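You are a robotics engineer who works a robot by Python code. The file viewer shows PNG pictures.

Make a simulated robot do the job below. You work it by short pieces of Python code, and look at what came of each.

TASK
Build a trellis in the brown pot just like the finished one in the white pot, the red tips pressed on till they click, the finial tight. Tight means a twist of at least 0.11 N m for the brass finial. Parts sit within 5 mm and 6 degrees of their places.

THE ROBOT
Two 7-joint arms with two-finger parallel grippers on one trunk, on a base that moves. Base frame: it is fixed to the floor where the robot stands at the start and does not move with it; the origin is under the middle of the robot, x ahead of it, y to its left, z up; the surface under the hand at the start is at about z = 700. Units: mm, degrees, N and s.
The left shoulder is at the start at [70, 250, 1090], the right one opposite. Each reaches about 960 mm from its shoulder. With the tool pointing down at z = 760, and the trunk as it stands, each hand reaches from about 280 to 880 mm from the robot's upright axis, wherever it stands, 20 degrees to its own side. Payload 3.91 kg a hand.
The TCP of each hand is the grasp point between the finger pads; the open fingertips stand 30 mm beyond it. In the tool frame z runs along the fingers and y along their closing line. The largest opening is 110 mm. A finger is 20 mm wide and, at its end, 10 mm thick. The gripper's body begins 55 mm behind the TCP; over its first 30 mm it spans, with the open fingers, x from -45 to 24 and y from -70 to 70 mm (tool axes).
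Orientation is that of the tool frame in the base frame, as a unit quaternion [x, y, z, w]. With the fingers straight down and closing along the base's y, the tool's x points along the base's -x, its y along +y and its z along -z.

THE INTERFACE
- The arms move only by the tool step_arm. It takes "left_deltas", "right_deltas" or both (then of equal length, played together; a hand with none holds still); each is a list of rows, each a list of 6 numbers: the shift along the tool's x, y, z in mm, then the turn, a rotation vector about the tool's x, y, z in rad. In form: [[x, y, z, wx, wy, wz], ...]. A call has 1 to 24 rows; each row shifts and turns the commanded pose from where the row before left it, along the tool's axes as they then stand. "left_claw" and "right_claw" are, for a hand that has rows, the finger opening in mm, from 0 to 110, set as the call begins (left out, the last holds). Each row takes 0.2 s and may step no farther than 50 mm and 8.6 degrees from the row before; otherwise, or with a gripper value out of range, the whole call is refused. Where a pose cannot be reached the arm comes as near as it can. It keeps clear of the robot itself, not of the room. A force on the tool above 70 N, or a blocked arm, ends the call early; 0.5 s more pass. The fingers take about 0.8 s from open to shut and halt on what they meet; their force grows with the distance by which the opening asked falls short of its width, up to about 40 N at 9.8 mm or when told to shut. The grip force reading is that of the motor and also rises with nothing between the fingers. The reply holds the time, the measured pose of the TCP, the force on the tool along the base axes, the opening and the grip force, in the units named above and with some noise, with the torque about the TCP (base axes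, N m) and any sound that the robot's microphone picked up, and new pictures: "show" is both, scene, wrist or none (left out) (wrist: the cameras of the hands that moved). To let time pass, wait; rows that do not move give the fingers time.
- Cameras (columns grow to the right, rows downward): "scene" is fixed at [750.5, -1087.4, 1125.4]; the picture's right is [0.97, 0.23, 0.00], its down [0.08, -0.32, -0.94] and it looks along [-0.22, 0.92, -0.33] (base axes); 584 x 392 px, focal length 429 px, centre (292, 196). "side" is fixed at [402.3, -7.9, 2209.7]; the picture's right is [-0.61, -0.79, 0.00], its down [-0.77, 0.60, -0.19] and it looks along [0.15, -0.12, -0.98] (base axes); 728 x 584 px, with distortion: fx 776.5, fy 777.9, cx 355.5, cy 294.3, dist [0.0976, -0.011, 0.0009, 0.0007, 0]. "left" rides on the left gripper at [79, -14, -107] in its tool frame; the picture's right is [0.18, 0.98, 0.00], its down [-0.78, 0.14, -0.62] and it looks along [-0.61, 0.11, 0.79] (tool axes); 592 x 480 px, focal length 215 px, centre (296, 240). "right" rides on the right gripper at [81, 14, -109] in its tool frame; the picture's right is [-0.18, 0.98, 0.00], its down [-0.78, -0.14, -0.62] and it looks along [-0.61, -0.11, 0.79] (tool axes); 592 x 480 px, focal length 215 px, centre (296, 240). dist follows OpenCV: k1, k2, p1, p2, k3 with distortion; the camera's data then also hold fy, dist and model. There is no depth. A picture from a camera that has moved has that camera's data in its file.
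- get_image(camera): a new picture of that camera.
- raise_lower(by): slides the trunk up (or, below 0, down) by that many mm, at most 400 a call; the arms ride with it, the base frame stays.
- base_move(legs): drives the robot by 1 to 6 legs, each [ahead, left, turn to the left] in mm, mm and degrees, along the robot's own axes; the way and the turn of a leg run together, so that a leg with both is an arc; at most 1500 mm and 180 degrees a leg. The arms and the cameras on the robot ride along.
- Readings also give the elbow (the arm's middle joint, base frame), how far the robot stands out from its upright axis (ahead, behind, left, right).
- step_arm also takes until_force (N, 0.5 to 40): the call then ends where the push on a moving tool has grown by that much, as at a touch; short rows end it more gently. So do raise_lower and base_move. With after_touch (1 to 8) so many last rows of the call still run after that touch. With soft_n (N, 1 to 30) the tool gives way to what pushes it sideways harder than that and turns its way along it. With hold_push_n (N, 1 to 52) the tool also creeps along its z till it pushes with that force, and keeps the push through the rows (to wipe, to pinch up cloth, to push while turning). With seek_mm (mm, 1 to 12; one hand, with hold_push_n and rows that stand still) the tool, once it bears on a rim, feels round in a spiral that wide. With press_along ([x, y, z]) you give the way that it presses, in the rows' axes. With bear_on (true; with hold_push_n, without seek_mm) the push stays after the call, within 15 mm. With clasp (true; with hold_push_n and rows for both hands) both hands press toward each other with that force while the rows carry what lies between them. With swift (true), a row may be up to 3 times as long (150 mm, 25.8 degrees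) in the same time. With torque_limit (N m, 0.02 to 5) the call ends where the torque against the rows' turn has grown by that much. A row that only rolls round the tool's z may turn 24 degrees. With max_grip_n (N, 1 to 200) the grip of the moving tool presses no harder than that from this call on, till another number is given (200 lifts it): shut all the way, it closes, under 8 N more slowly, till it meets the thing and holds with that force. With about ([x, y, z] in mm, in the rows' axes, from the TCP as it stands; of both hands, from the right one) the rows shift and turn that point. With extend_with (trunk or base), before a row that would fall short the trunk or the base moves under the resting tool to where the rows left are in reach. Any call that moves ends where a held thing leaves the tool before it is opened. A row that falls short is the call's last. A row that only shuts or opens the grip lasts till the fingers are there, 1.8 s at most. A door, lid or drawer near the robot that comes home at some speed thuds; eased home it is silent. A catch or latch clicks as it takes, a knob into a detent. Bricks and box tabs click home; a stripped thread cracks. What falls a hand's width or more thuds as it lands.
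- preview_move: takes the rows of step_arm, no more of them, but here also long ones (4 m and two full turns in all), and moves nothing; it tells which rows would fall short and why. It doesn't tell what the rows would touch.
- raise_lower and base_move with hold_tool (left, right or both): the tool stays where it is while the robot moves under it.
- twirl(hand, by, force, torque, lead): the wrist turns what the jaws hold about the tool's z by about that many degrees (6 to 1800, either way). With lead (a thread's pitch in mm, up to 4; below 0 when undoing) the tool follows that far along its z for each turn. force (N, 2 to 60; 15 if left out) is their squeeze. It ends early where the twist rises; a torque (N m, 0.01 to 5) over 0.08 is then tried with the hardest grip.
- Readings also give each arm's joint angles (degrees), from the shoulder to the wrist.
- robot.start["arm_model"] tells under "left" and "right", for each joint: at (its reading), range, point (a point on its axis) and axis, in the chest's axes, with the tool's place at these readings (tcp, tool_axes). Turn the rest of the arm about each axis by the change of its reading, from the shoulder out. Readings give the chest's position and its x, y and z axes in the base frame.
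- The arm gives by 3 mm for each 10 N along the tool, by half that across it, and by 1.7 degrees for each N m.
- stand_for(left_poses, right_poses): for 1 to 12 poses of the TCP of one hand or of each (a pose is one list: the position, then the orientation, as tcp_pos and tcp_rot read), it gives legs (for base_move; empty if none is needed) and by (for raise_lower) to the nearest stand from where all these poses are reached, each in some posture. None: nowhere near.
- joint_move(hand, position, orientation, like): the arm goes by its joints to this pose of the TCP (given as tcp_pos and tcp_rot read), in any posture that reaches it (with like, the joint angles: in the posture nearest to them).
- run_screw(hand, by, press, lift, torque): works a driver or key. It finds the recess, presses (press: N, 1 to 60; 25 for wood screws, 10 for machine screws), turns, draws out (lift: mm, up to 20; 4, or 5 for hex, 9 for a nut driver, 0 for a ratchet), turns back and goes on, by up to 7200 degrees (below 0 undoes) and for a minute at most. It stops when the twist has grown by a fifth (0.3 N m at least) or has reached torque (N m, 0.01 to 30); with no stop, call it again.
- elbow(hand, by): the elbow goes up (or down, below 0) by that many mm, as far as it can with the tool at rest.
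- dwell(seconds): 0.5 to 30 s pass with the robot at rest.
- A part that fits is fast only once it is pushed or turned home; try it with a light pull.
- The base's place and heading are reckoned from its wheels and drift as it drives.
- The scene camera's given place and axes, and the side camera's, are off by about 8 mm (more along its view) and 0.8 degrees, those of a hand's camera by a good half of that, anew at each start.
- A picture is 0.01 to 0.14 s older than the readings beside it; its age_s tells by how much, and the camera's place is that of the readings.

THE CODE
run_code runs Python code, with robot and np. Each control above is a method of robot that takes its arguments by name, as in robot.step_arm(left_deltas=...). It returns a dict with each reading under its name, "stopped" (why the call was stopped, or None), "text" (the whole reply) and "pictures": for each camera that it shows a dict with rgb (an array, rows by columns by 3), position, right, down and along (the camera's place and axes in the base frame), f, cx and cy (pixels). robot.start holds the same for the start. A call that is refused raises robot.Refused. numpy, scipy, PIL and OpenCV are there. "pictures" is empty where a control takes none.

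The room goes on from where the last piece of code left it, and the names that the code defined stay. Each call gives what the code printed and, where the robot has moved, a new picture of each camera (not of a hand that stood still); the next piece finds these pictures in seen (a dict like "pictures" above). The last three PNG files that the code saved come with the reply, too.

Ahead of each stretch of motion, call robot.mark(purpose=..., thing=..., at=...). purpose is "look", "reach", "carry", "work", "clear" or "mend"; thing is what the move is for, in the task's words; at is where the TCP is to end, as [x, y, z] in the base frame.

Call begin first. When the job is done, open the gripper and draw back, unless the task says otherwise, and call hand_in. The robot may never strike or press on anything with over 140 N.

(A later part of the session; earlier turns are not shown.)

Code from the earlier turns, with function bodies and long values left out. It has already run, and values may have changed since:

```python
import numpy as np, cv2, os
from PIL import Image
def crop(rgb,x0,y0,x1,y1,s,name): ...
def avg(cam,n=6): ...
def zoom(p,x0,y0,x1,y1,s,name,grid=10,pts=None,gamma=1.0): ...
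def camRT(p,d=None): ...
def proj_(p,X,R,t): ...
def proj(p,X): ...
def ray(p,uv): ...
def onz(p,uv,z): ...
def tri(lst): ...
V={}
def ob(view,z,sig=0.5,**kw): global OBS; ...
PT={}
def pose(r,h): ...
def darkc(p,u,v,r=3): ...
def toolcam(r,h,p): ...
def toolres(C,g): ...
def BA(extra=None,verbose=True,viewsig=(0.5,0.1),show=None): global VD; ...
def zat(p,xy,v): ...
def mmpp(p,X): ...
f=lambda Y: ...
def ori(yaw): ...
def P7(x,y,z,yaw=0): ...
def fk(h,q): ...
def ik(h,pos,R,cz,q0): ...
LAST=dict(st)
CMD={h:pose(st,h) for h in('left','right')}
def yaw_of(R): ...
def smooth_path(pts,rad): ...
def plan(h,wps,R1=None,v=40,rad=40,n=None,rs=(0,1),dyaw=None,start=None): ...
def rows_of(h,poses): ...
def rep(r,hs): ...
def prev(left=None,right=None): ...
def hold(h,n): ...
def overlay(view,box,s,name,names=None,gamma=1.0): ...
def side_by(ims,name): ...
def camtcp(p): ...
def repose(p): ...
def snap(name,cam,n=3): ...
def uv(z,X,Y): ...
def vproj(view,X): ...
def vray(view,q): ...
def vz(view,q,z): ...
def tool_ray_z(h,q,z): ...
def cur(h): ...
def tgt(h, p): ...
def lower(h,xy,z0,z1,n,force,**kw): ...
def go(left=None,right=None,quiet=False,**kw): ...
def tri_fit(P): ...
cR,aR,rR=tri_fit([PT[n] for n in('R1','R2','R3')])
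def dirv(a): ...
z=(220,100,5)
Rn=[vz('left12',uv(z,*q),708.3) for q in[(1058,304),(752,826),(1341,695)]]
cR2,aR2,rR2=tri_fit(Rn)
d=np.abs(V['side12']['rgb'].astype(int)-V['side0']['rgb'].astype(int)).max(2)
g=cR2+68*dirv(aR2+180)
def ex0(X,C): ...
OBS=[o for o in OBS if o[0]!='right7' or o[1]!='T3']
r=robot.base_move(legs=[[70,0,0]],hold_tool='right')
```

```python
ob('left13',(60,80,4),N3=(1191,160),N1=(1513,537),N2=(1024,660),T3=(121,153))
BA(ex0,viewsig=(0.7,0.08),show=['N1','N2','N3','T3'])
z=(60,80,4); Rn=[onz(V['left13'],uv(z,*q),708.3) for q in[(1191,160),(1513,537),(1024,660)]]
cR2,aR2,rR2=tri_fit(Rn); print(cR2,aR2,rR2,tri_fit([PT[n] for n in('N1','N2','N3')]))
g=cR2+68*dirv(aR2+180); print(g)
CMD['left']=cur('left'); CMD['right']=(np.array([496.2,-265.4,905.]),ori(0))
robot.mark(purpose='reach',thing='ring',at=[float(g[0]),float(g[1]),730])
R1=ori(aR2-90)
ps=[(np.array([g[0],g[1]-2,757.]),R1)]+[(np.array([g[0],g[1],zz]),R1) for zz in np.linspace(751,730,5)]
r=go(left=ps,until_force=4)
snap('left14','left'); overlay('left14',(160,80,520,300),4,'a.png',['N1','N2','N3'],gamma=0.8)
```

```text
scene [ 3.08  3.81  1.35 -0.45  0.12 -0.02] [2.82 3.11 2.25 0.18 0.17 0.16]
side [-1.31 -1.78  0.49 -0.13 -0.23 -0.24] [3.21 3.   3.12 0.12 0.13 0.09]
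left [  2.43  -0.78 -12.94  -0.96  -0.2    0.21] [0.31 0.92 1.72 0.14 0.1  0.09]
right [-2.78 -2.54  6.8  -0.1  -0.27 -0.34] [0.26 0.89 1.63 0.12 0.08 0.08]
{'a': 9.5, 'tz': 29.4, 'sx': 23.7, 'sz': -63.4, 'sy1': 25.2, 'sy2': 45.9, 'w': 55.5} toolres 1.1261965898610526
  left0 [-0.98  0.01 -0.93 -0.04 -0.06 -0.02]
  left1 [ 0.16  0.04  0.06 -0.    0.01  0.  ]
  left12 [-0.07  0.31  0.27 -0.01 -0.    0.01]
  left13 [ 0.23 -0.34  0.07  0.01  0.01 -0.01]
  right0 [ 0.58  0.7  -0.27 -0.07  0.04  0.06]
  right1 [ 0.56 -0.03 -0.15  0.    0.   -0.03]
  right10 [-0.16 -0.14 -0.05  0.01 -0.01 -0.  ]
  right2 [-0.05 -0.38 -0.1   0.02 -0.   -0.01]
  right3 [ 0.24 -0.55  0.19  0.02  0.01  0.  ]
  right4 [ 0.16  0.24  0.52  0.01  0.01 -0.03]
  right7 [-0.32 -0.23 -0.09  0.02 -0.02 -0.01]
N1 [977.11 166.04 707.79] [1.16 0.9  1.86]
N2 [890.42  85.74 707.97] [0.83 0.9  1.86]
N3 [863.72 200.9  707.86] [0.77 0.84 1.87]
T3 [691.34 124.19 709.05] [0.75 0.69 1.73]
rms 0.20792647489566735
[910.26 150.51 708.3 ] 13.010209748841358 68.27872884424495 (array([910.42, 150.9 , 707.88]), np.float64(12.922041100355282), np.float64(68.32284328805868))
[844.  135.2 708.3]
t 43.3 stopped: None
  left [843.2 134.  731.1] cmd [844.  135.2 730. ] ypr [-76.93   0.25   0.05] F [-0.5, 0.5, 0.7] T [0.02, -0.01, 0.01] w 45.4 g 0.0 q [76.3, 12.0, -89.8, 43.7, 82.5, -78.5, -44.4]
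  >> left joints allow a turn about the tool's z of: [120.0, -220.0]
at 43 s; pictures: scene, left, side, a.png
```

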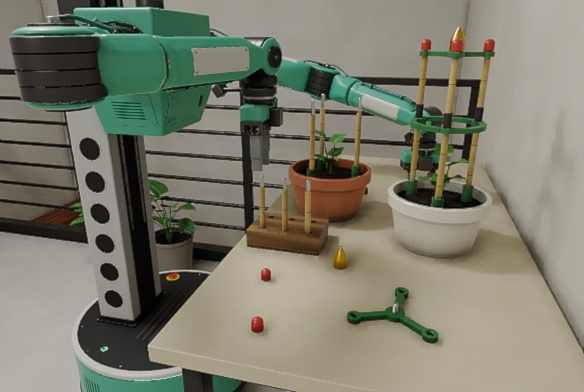

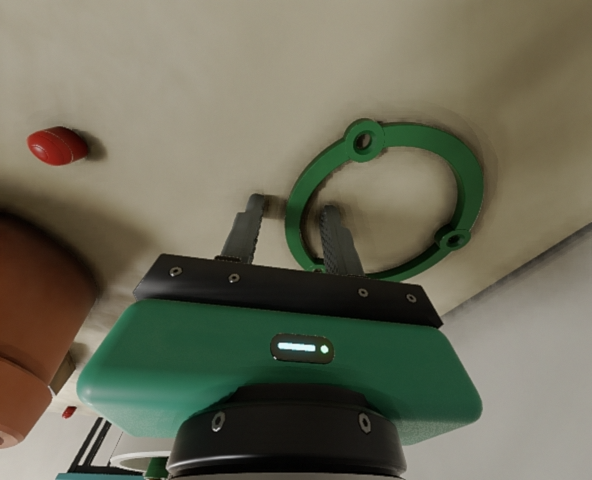

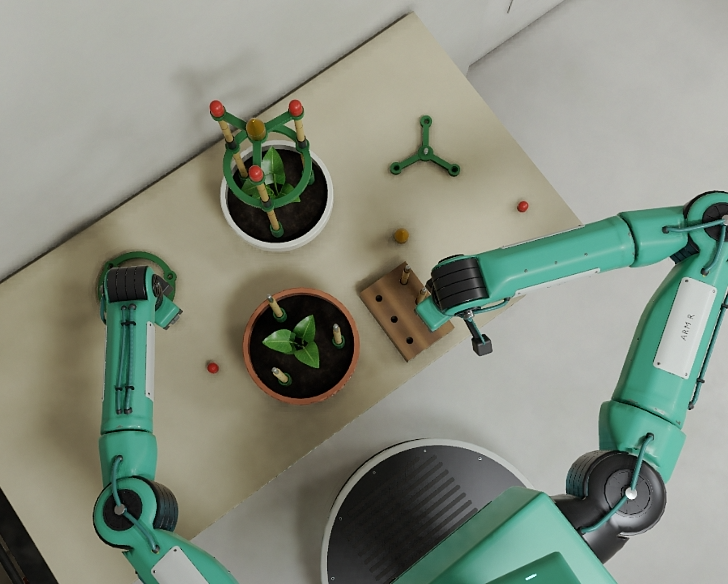

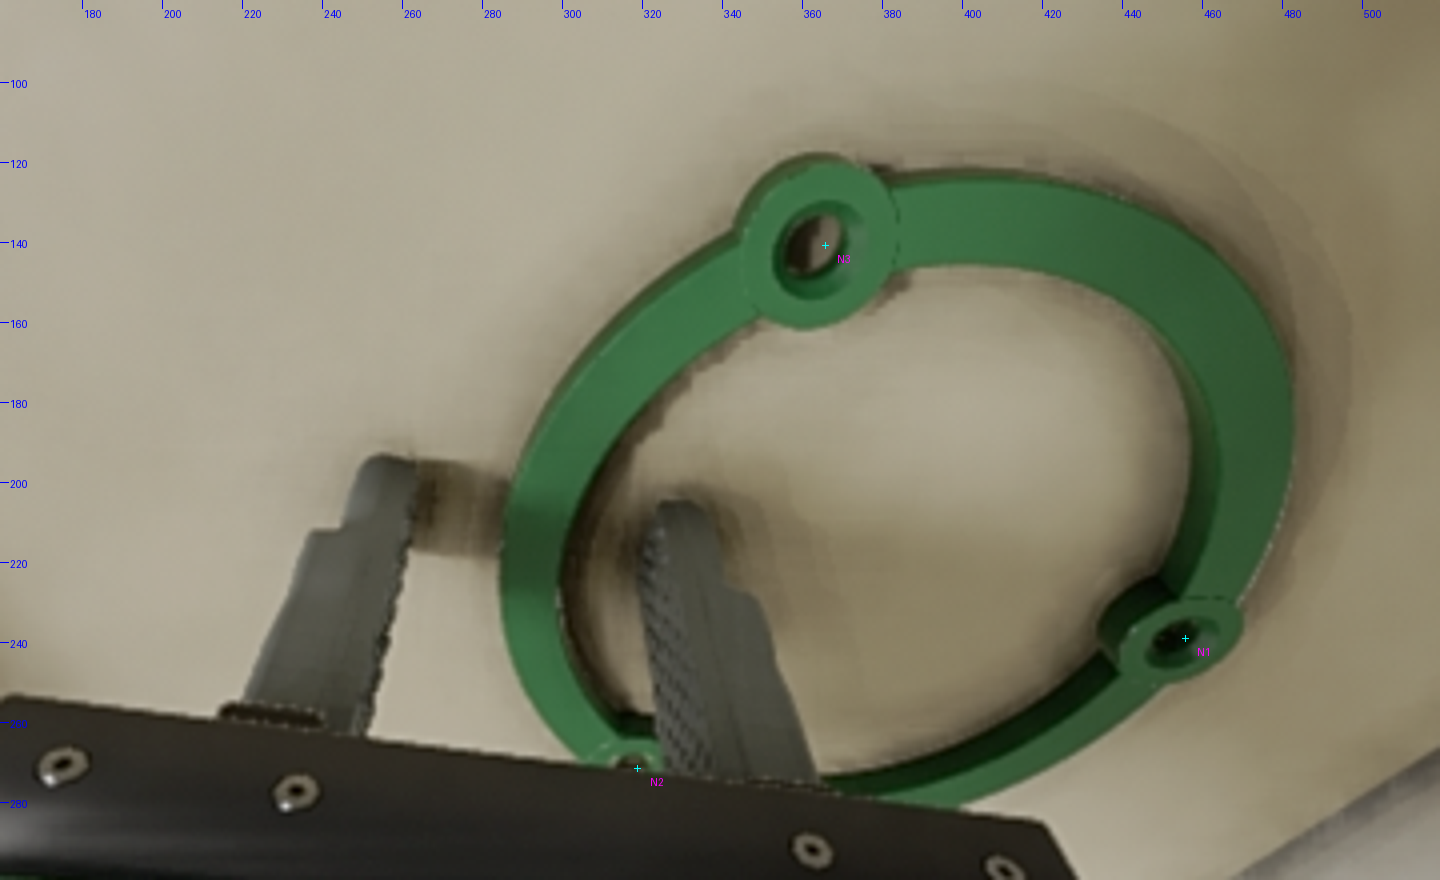

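```python
z=(160,80,4)
for zz in (21,23,25):
    a,b=[tool_ray_z('left',uv(z,*q),zz) for q in[(819,249),(1181,642)]]; print(zz,a,b,np.linalg.norm(a-b))
r=go(left=hold('left',1),left_claw=0)
snap('left15','left'); overlay('left15',(160,80,520,300),4,'a.png',['N1','N2','N3'],gamma=0.8)
```

```text
21 [60.24 33.75 21.  ] [  0.86 135.68  21.  ] 117.95956442250247
23 [59.84 34.43 23.  ] [ -0.4  137.84  23.  ] 119.67254962786843
25 [59.44 35.12 25.  ] [ -1.66 140.    25.  ] 121.38553483323444
t 44.0 stopped: None
  left [843.1 134.5 731. ] cmd [844.  135.2 730. ] ypr [-76.93   0.05  -0.25] F [-0.4, -0.2, 1.9] T [-0.13, -0.06, -0.05] w 12.5 g 40.4 q [76.2, 12.2, -89.6, 43.8, 82.5, -78.3, -44.5]
  >> left joints allow a turn about the tool's z of: [120.0, -220.0]
at 44 s; pictures: scene, left, side, a.png
```

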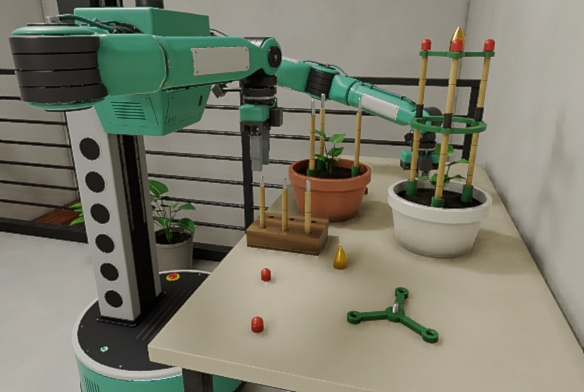

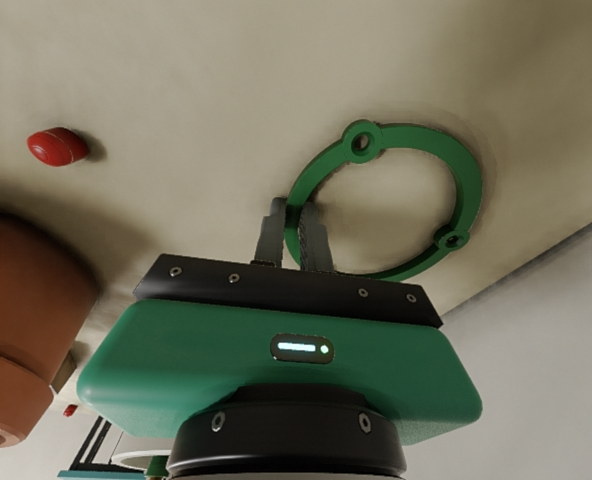

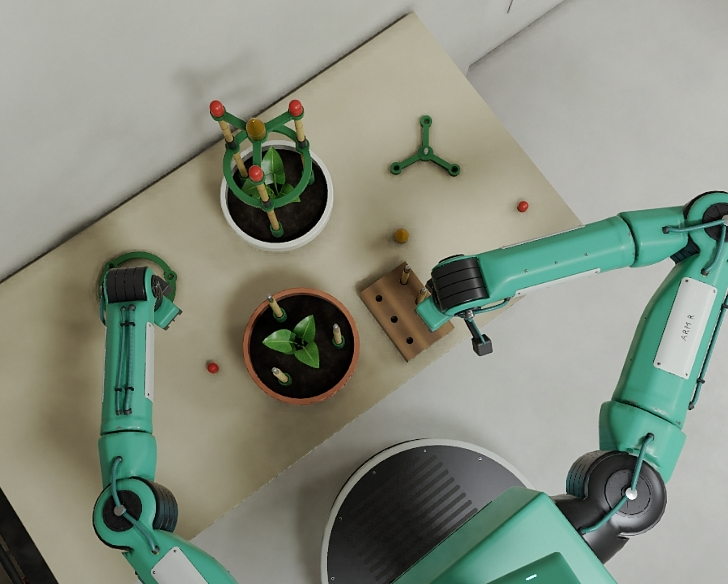

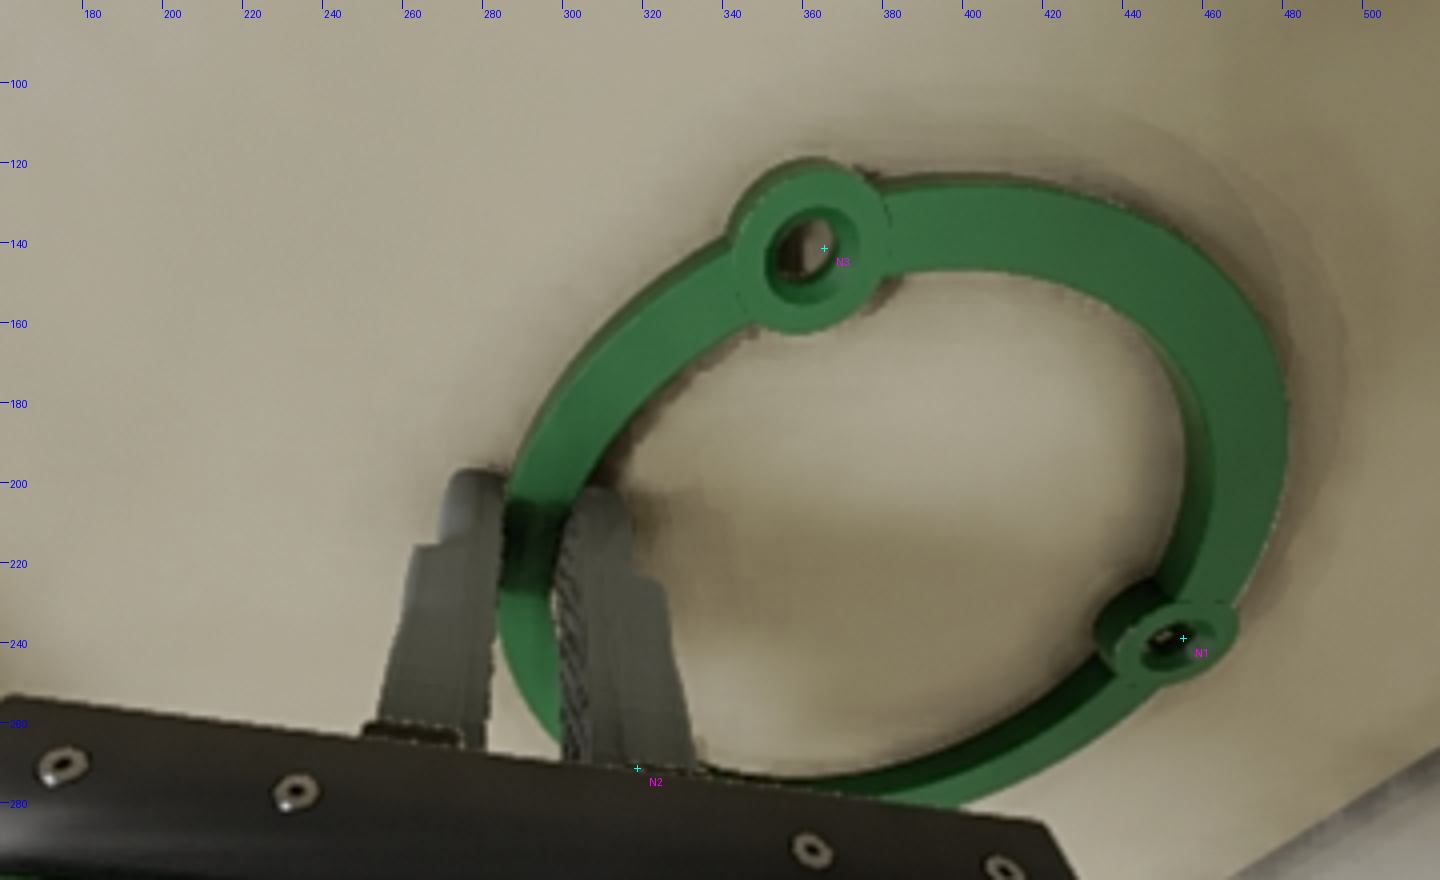

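```python
robot.mark(purpose='carry',thing='ring',at=[541,-33,990])
z0=r['chest position'][2]
r=robot.raise_lower(by=160,hold_tool='right'); LAST.update(r); rep(r,['left','right']); print(r['chest position'])
dz=r['chest position'][2]-z0; CMD['left']=(CMD['left'][0]+[0,0,dz],CMD['left'][1])
ps=plan('left',[(740,120,1060),(541.5,-32,1062),(541.5,-32,1040)],ori(-91.9),rad=[90,20],v=36,rs=(0,0.85))
t=prev(left=ps)
if 'every row' in t and r['left_grip_width']>10:
    r=go(left=ps); snap('left16','left'); snap('scene16','scene'); snap('side16','side'); snap('right16','right')
    overlay('left16',(220,80,520,300),5,'a.png',['C1','C2','C3'],gamma=0.8)
    overlay('scene16',(285,50,385,140),10,'b.png',['C1','C2','C3'])
    overlay('side16',(240,270,365,400),8,'c.png',['C1','C2','C3'])
```

```text
t 47.3 stopped: None
  left [842.5 133.9 888.7] cmd [844.  135.2 730. ] ypr [-76.76   0.14  -0.18] F [-0.9, 0.4, -0.1] T [-0.04, 0.07, 0.05] w 12.4 g 39.7 q [76.7, 12.4, -90.8, 44.2, 83.6, -78.1, -44.2]
  right [ 494.5 -265.4  906.4] cmd [ 496.2 -265.4  905. ] ypr [-0.11  0.   -0.  ] F [-0.1, 0.0, -1.1] T [0.0, 0.02, 0.01] w 39.8 g 0.0 q [74.6, 61.0, -99.6, 126.5, -110.5, 76.1, -111.3]
[74.2, -1.0, 1251.8]
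preview: every row is in reach
t 50.7 stopped: None
  left [ 540.7  -32.8 1039.9] cmd [ 541.5  -32.  1040. ] ypr [-91.95  -0.24  -0.25] F [-0.2, 0.0, 0.2] T [0.01, 0.04, 0.02] w 12.4 g 40.0 q [85.6, 15.8, -88.6, 108.1, 85.7, -91.1, 0.3]
  >> left joints allow a turn about the tool's z of: [170.0, -170.0]
at 51 s; pictures: scene, left, side, a.png, b.png, c.png
```

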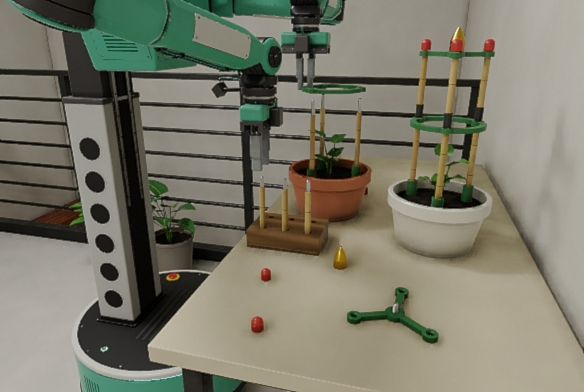

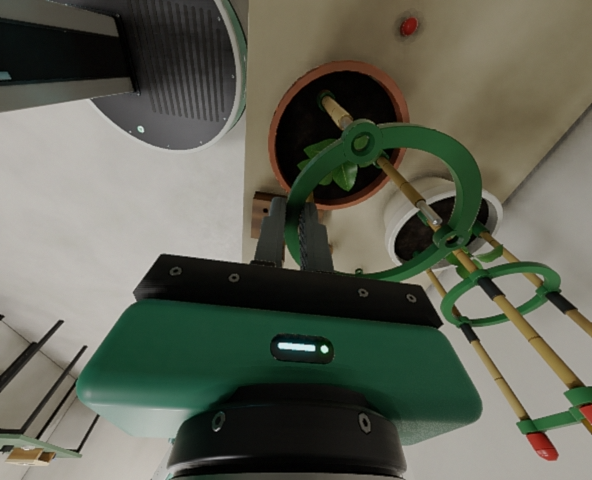

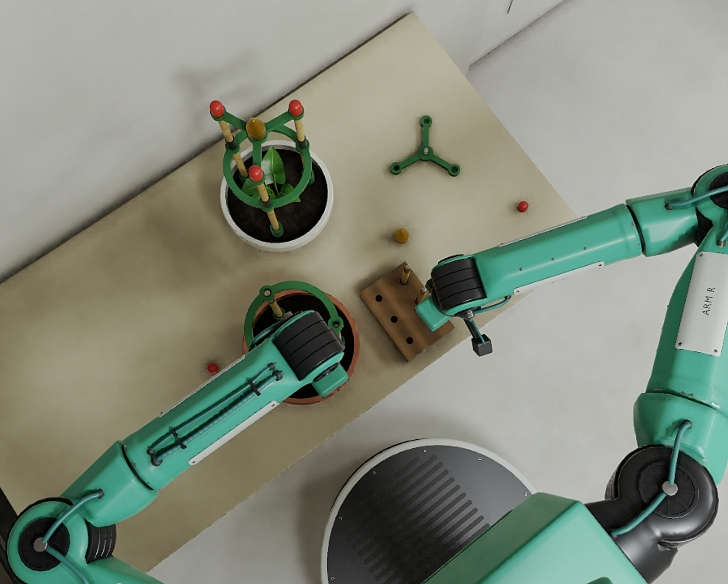

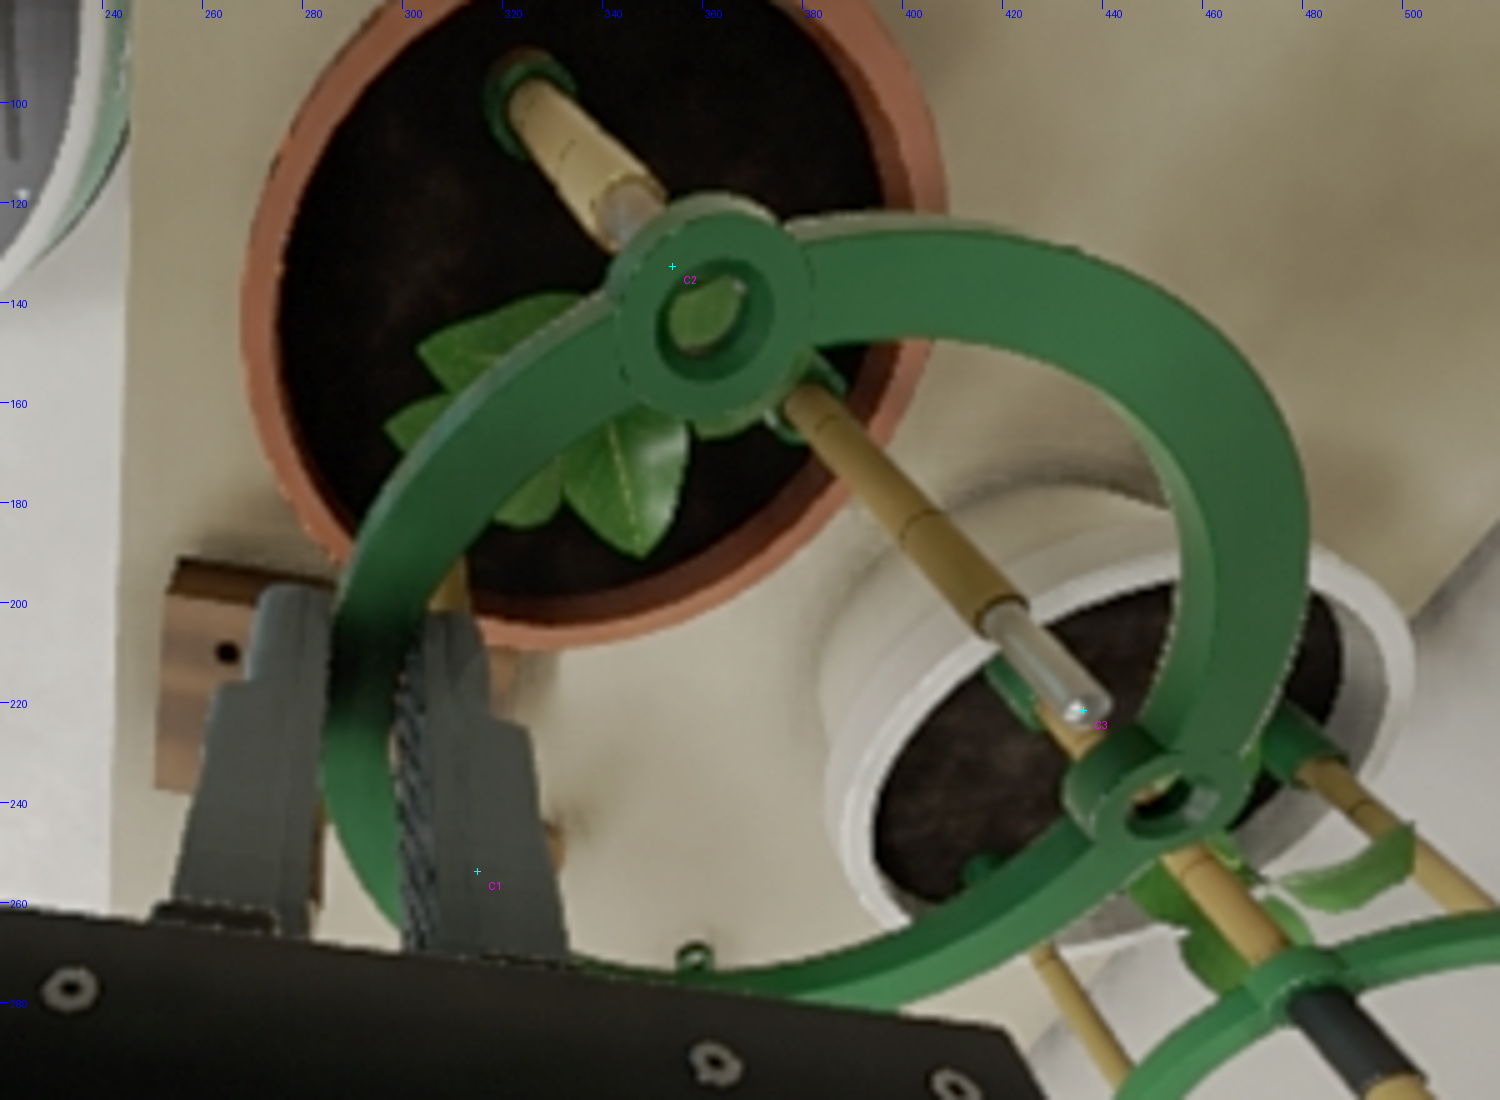

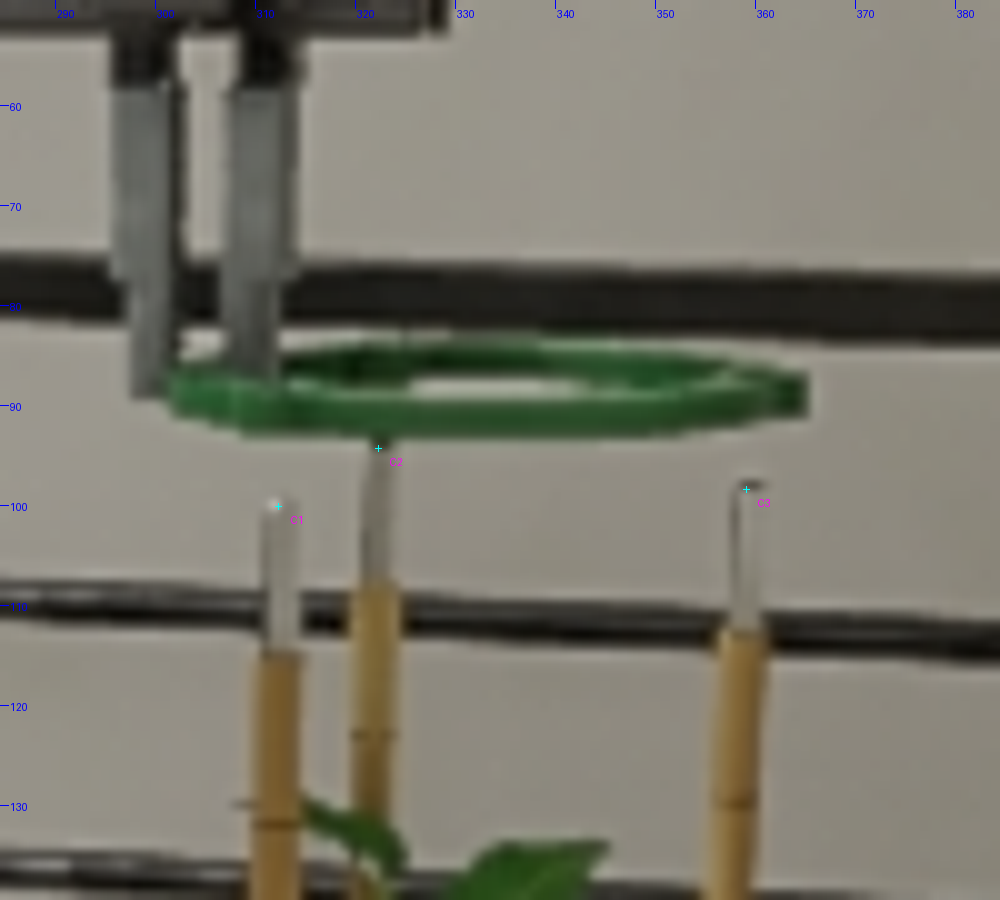

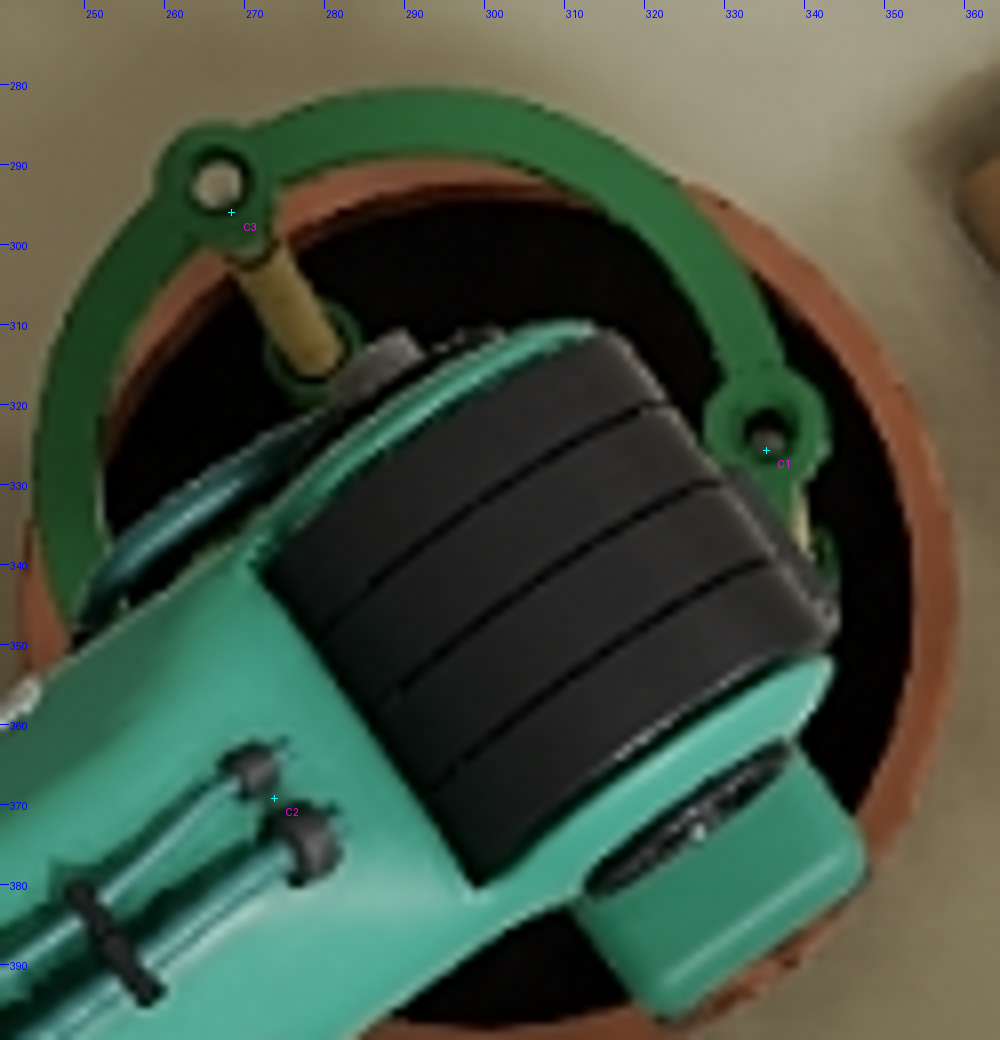

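```python
zt=1039.9-21.5
z=(240,270,8); print('side eyes',onz(V['side16'],uv(z,217,182),zt),onz(V['side16'],uv(z,767,430),zt))
z=(220,80,5); L=V['left16']
print('hand eyes',onz(L,uv(z,715,318),zt),onz(L,uv(z,1173,803),zt))
print('hand pins',onz(L,uv(z,1083,705),992.7),onz(L,uv(z,630,212),959))
print('pins',PT['C1'],PT['C2'],PT['C3'])
print('eye heights',[zat(V['scene16'],(675,-37),50+Y/10-.5) for Y in(372,415)],[zat(V['scene16'],(572,-92),50+Y/10-.5) for Y in(392,433)])
```

```text
side eyes [ 676.05  -37.88 1018.4 ] [ 571.62  -93.33 1018.4 ]
hand eyes [ 575.91   25.2  1018.4 ] [ 677.1   -37.54 1018.4 ]
hand pins [674.03 -35.72 992.7 ] [576.35  25.79 959.  ]
pins [572.18 -92.67 992.15] [576.35  25.15 992.24] [675.19 -37.15 992.28]
eye heights [1019.5328742410467, 1009.6034884468668] [1017.9056980184675, 1008.6864245875406]
at 51 s; pictures: none, as the robot has not moved
```

```python
r=lower('left',(541.3,-31.5),1035,985,11,6)
snap('left17','left'); snap('scene17','scene')
side_by([zoom(V['left17'],260,90,520,290,3,None,20,gamma=0.8),zoom(V['scene17'],290,70,380,150,8,None)],'a.png')
```

```text
t 53.4 stopped: None
  left [540.4 -31.9 989.3] cmd [541.3 -31.5 985. ] ypr [-91.78  -0.48  -0.17] F [0.1, -0.5, 3.6] T [0.06, -0.12, 0.0] w 12.5 g 40.0 q [81.4, 16.0, -92.1, 107.3, 80.1, -87.9, -0.2]
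  >> left joints allow a turn about the tool's z of: [170.0, -180.0]
at 53 s; pictures: scene, left, side, a.png
```

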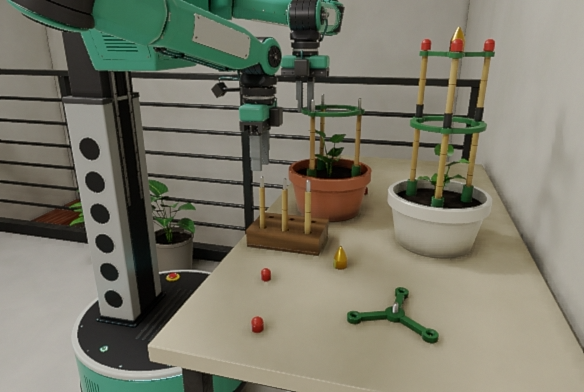

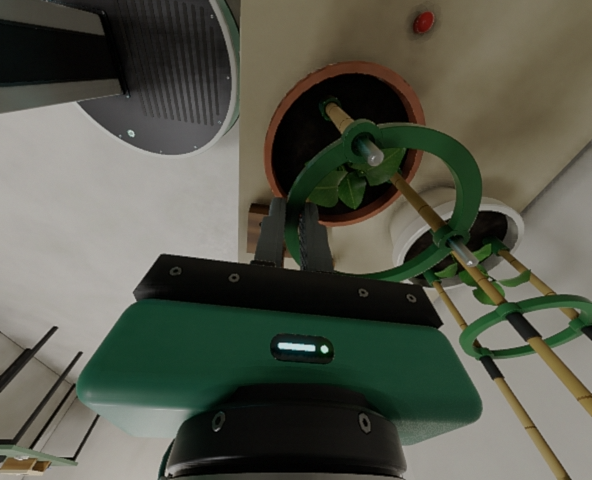

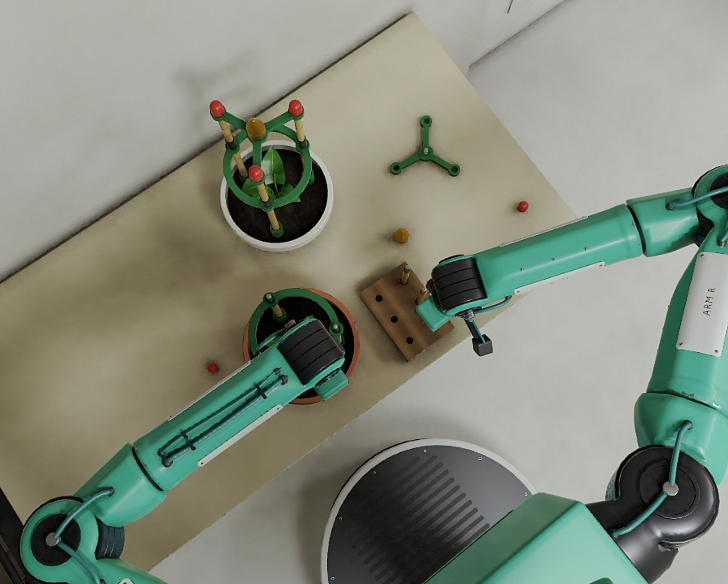

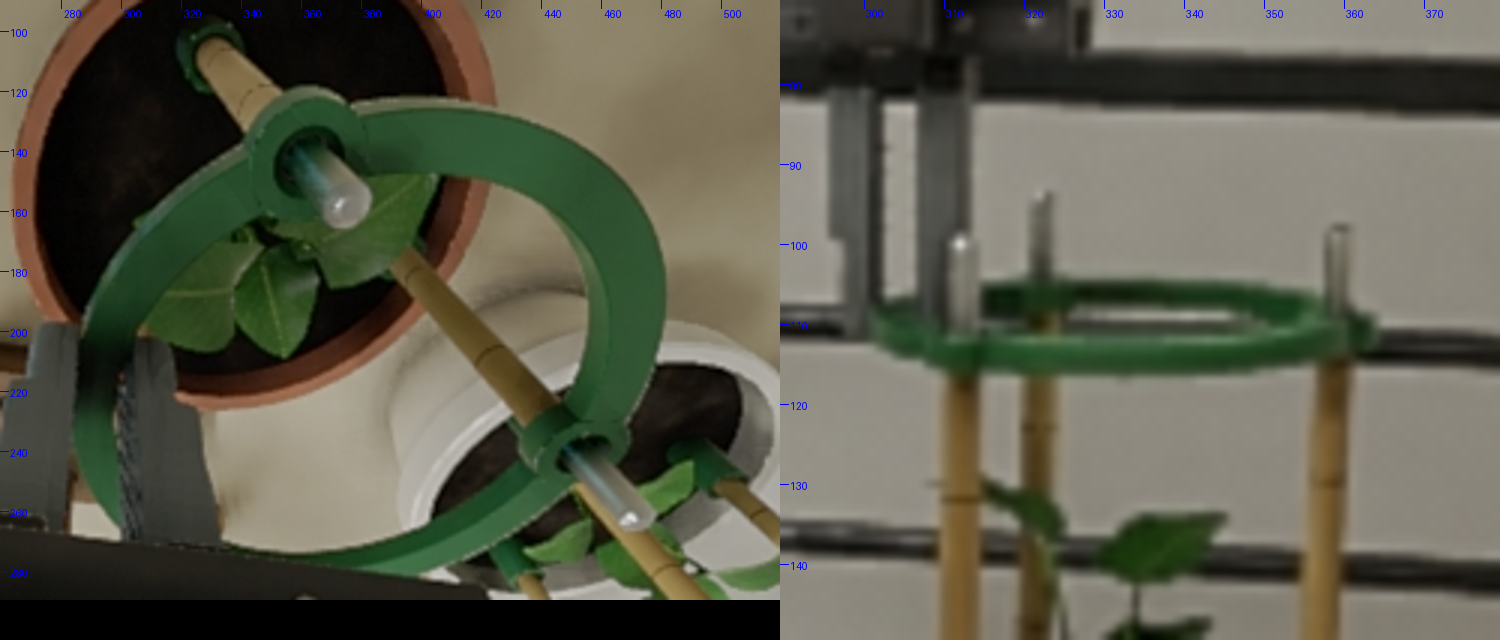

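```python
robot.mark(purpose='clear',thing='ring',at=[541,-32,1050])
r=go(left=hold('left',1),left_claw=38)
robot.mark(purpose='reach',thing='first short cane',at=[497,-266,813])
x,y,_=CMD['left'][0]; S=PT['S1']
pl=plan('left',[(x,y,1075),(700,175,1055),(700,175,860)],ori(-110),rad=[35,90],v=42,rs=(0.2,1))
pr=plan('right',[(S[0]+.5,S[1],880),(S[0]+.5,S[1],812)],rad=10,n=len(pl))
t=prev(pl,pr)
if 'every row' in t:
    r=go(pl,pr); snap('right18','right'); snap('scene18','scene'); snap('side18','side'); snap('left18','left')
    side_by([overlay('right18',(220,130,400,310),4,None,['S1','S2']),overlay('scene18',(240,85,380,240),5,None,['C1','C2','C3'])],'a.png')
    overlay('side18',(240,280,365,410),8,'b.png',['C1','C2','C3'])
```

```text
t 54.3 stopped: None
  left [540.7 -32.3 989.6] cmd [541.3 -31.5 985. ] ypr [-91.78  -0.24  -0.25] F [0.0, -0.4, 0.2] T [0.0, -0.01, -0.02] w 38.4 g 0.1 q [81.4, 15.9, -92.0, 107.3, 80.2, -88.1, -0.2]
  >> left joints allow a turn about the tool's z of: [170.0, -180.0]
preview: every row is in reach
t 57.6 stopped: None
  left [695.5 175.2 862.8] cmd [700. 175. 860.] ypr [-109.95    0.     -0.  ] F [-0.3, -0.5, -0.1] T [0.06, 0.0, 0.01] w 38.4 g 0.1 q [71.9, 33.9, -92.8, 85.9, 75.4, -76.0, -55.7]
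  right [ 495.7 -264.   813.4] cmd [ 497.92 -265.51  812.  ] ypr [-0.11  0.   -0.  ] F [0.0, 0.2, -0.3] T [-0.01, 0.0, -0.05] w 39.8 g 0.1 q [65.5, 56.6, -103.1, 117.9, -119.6, 67.9, -111.2]
  >> left joints allow a turn about the tool's z of: [110.0, -230.0]
  >> right joints allow a turn about the tool's z of: [330.0, -70.0]
at 58 s; pictures: scene, right, left, side, a.png, b.png
```

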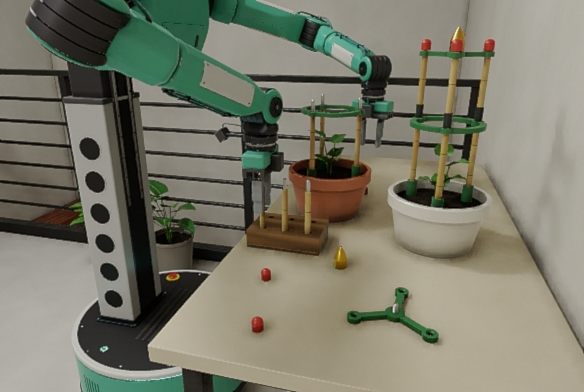

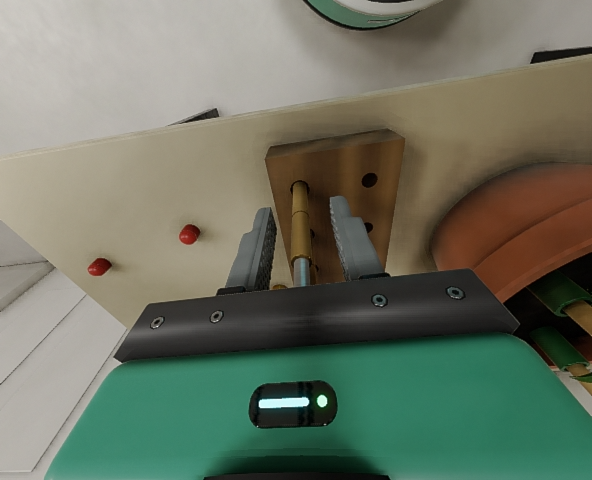

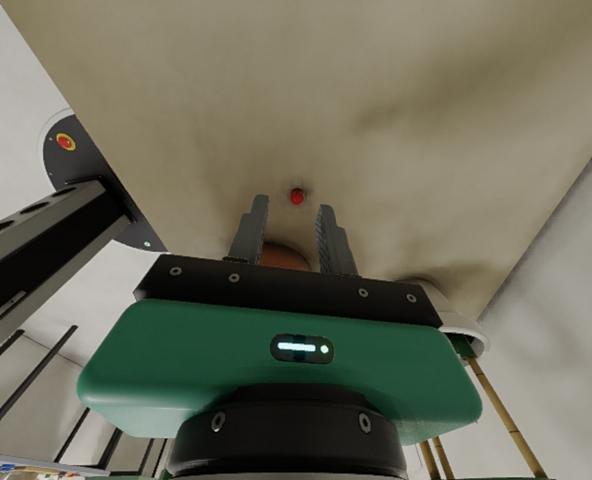

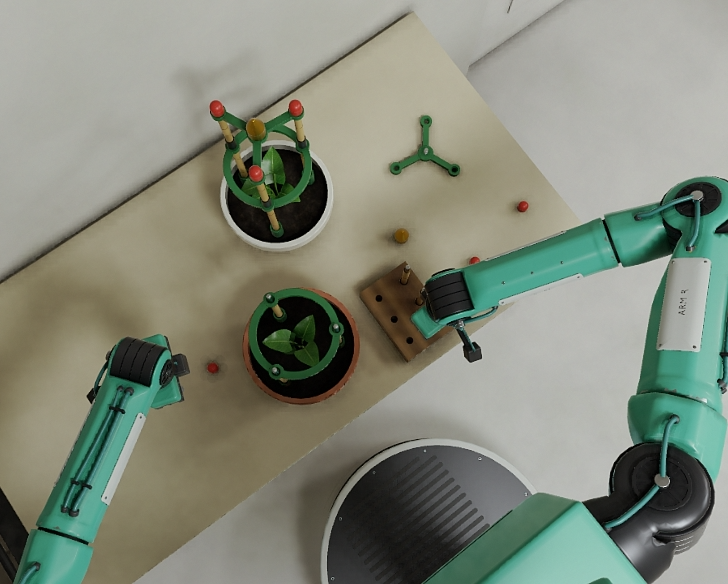

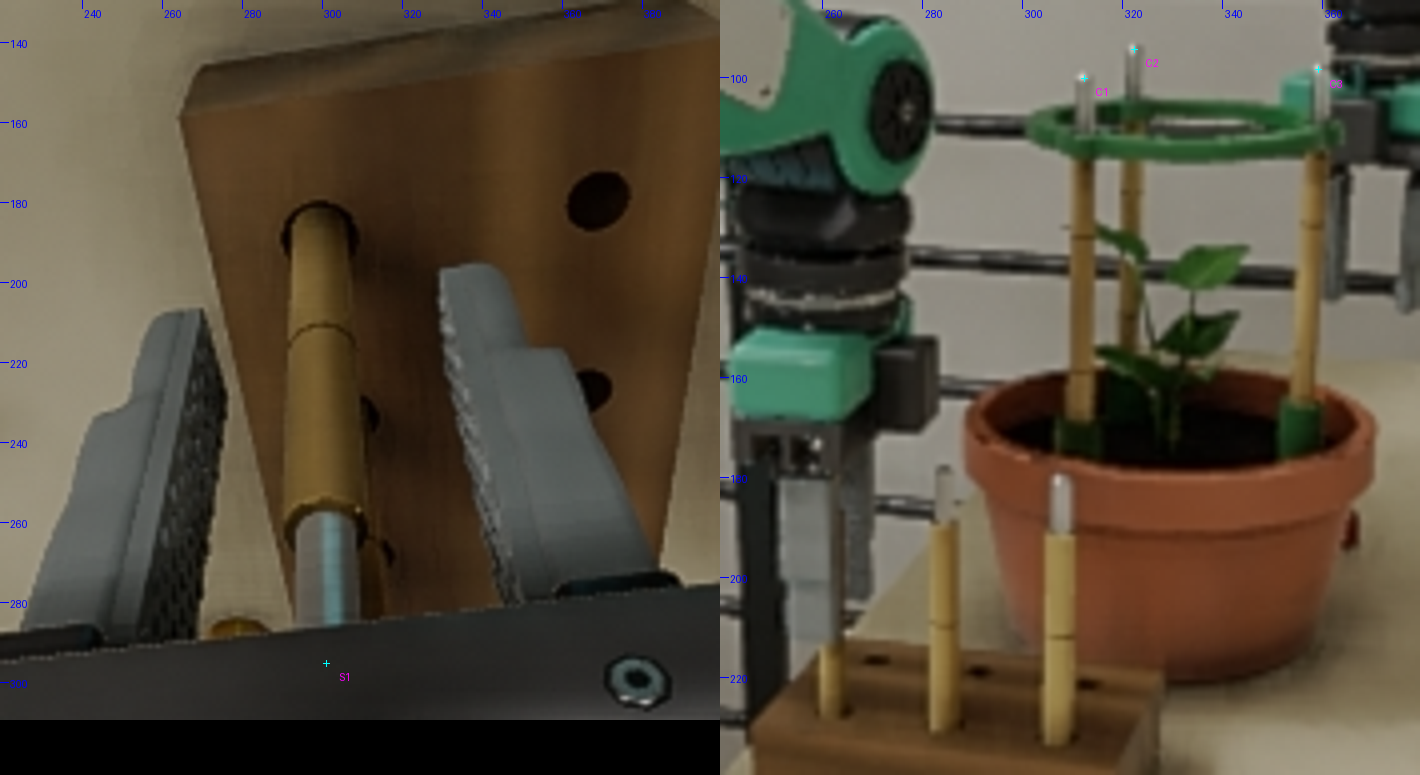

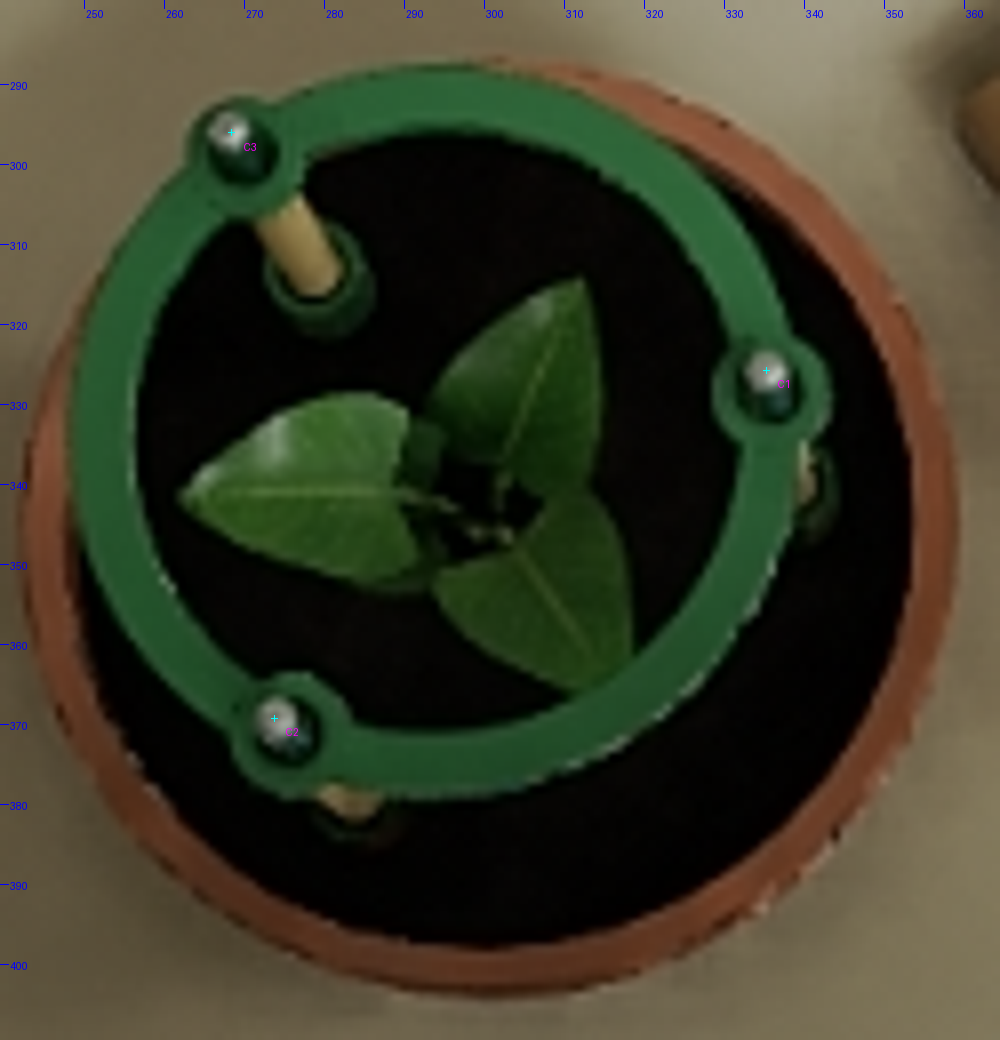

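```python
r=go(right=hold('right',1),right_claw=0); zg=r['right_tcp_pos'][2]
assert 9<r['right_grip_width']<13
CMD['right']=(np.array([496.1,-264.5,812.5]),CMD['right'][1])
K=PT['C2']; robot.mark(purpose='carry',thing='first short cane',at=[575,25,1077])
x,y,_=CMD['right'][0]
ps=plan('right',[(x,y,1150),(K[0]-1.7,K[1]-0.3,1148),(K[0]-1.7,K[1]-0.3,1113)],rad=[160,30],v=42)
t=prev(right=ps)
if 'every row' in t:
    r=go(right=ps); snap('right19','right'); snap('scene19','scene')
    side_by([overlay('right19',(275,135,325,200),12,None,['C2'],gamma=0.6),overlay('scene19',(307,60,337,112),16,None,['C2'])],'a.png')
```

```text
t 58.1 stopped: None
  right [ 497.9 -265.1  813.6] cmd [ 497.92 -265.51  812.  ] ypr [-0.11  0.11  0.  ] F [-0.4, -0.8, -0.4] T [-0.03, 0.04, -0.03] w 10.8 g 40.2 q [65.6, 56.6, -103.1, 117.7, -119.4, 67.9, -111.5]
  >> right joints allow a turn about the tool's z of: [330.0, -70.0]
preview: every row is in reach
t 62.5 stopped: None
  right [ 575.8   23.8 1113.7] cmd [ 574.65   24.85 1113.  ] ypr [-0.11  0.   -0.  ] F [-0.5, 0.3, 0.3] T [0.01, -0.01, -0.04] w 10.6 g 40.4 q [95.6, 16.5, -88.1, 102.8, -84.2, 92.1, -93.5]
  >> right joints allow a turn about the tool's z of: [270.0, -70.0]
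at 63 s; pictures: scene, right, side, a.png
```

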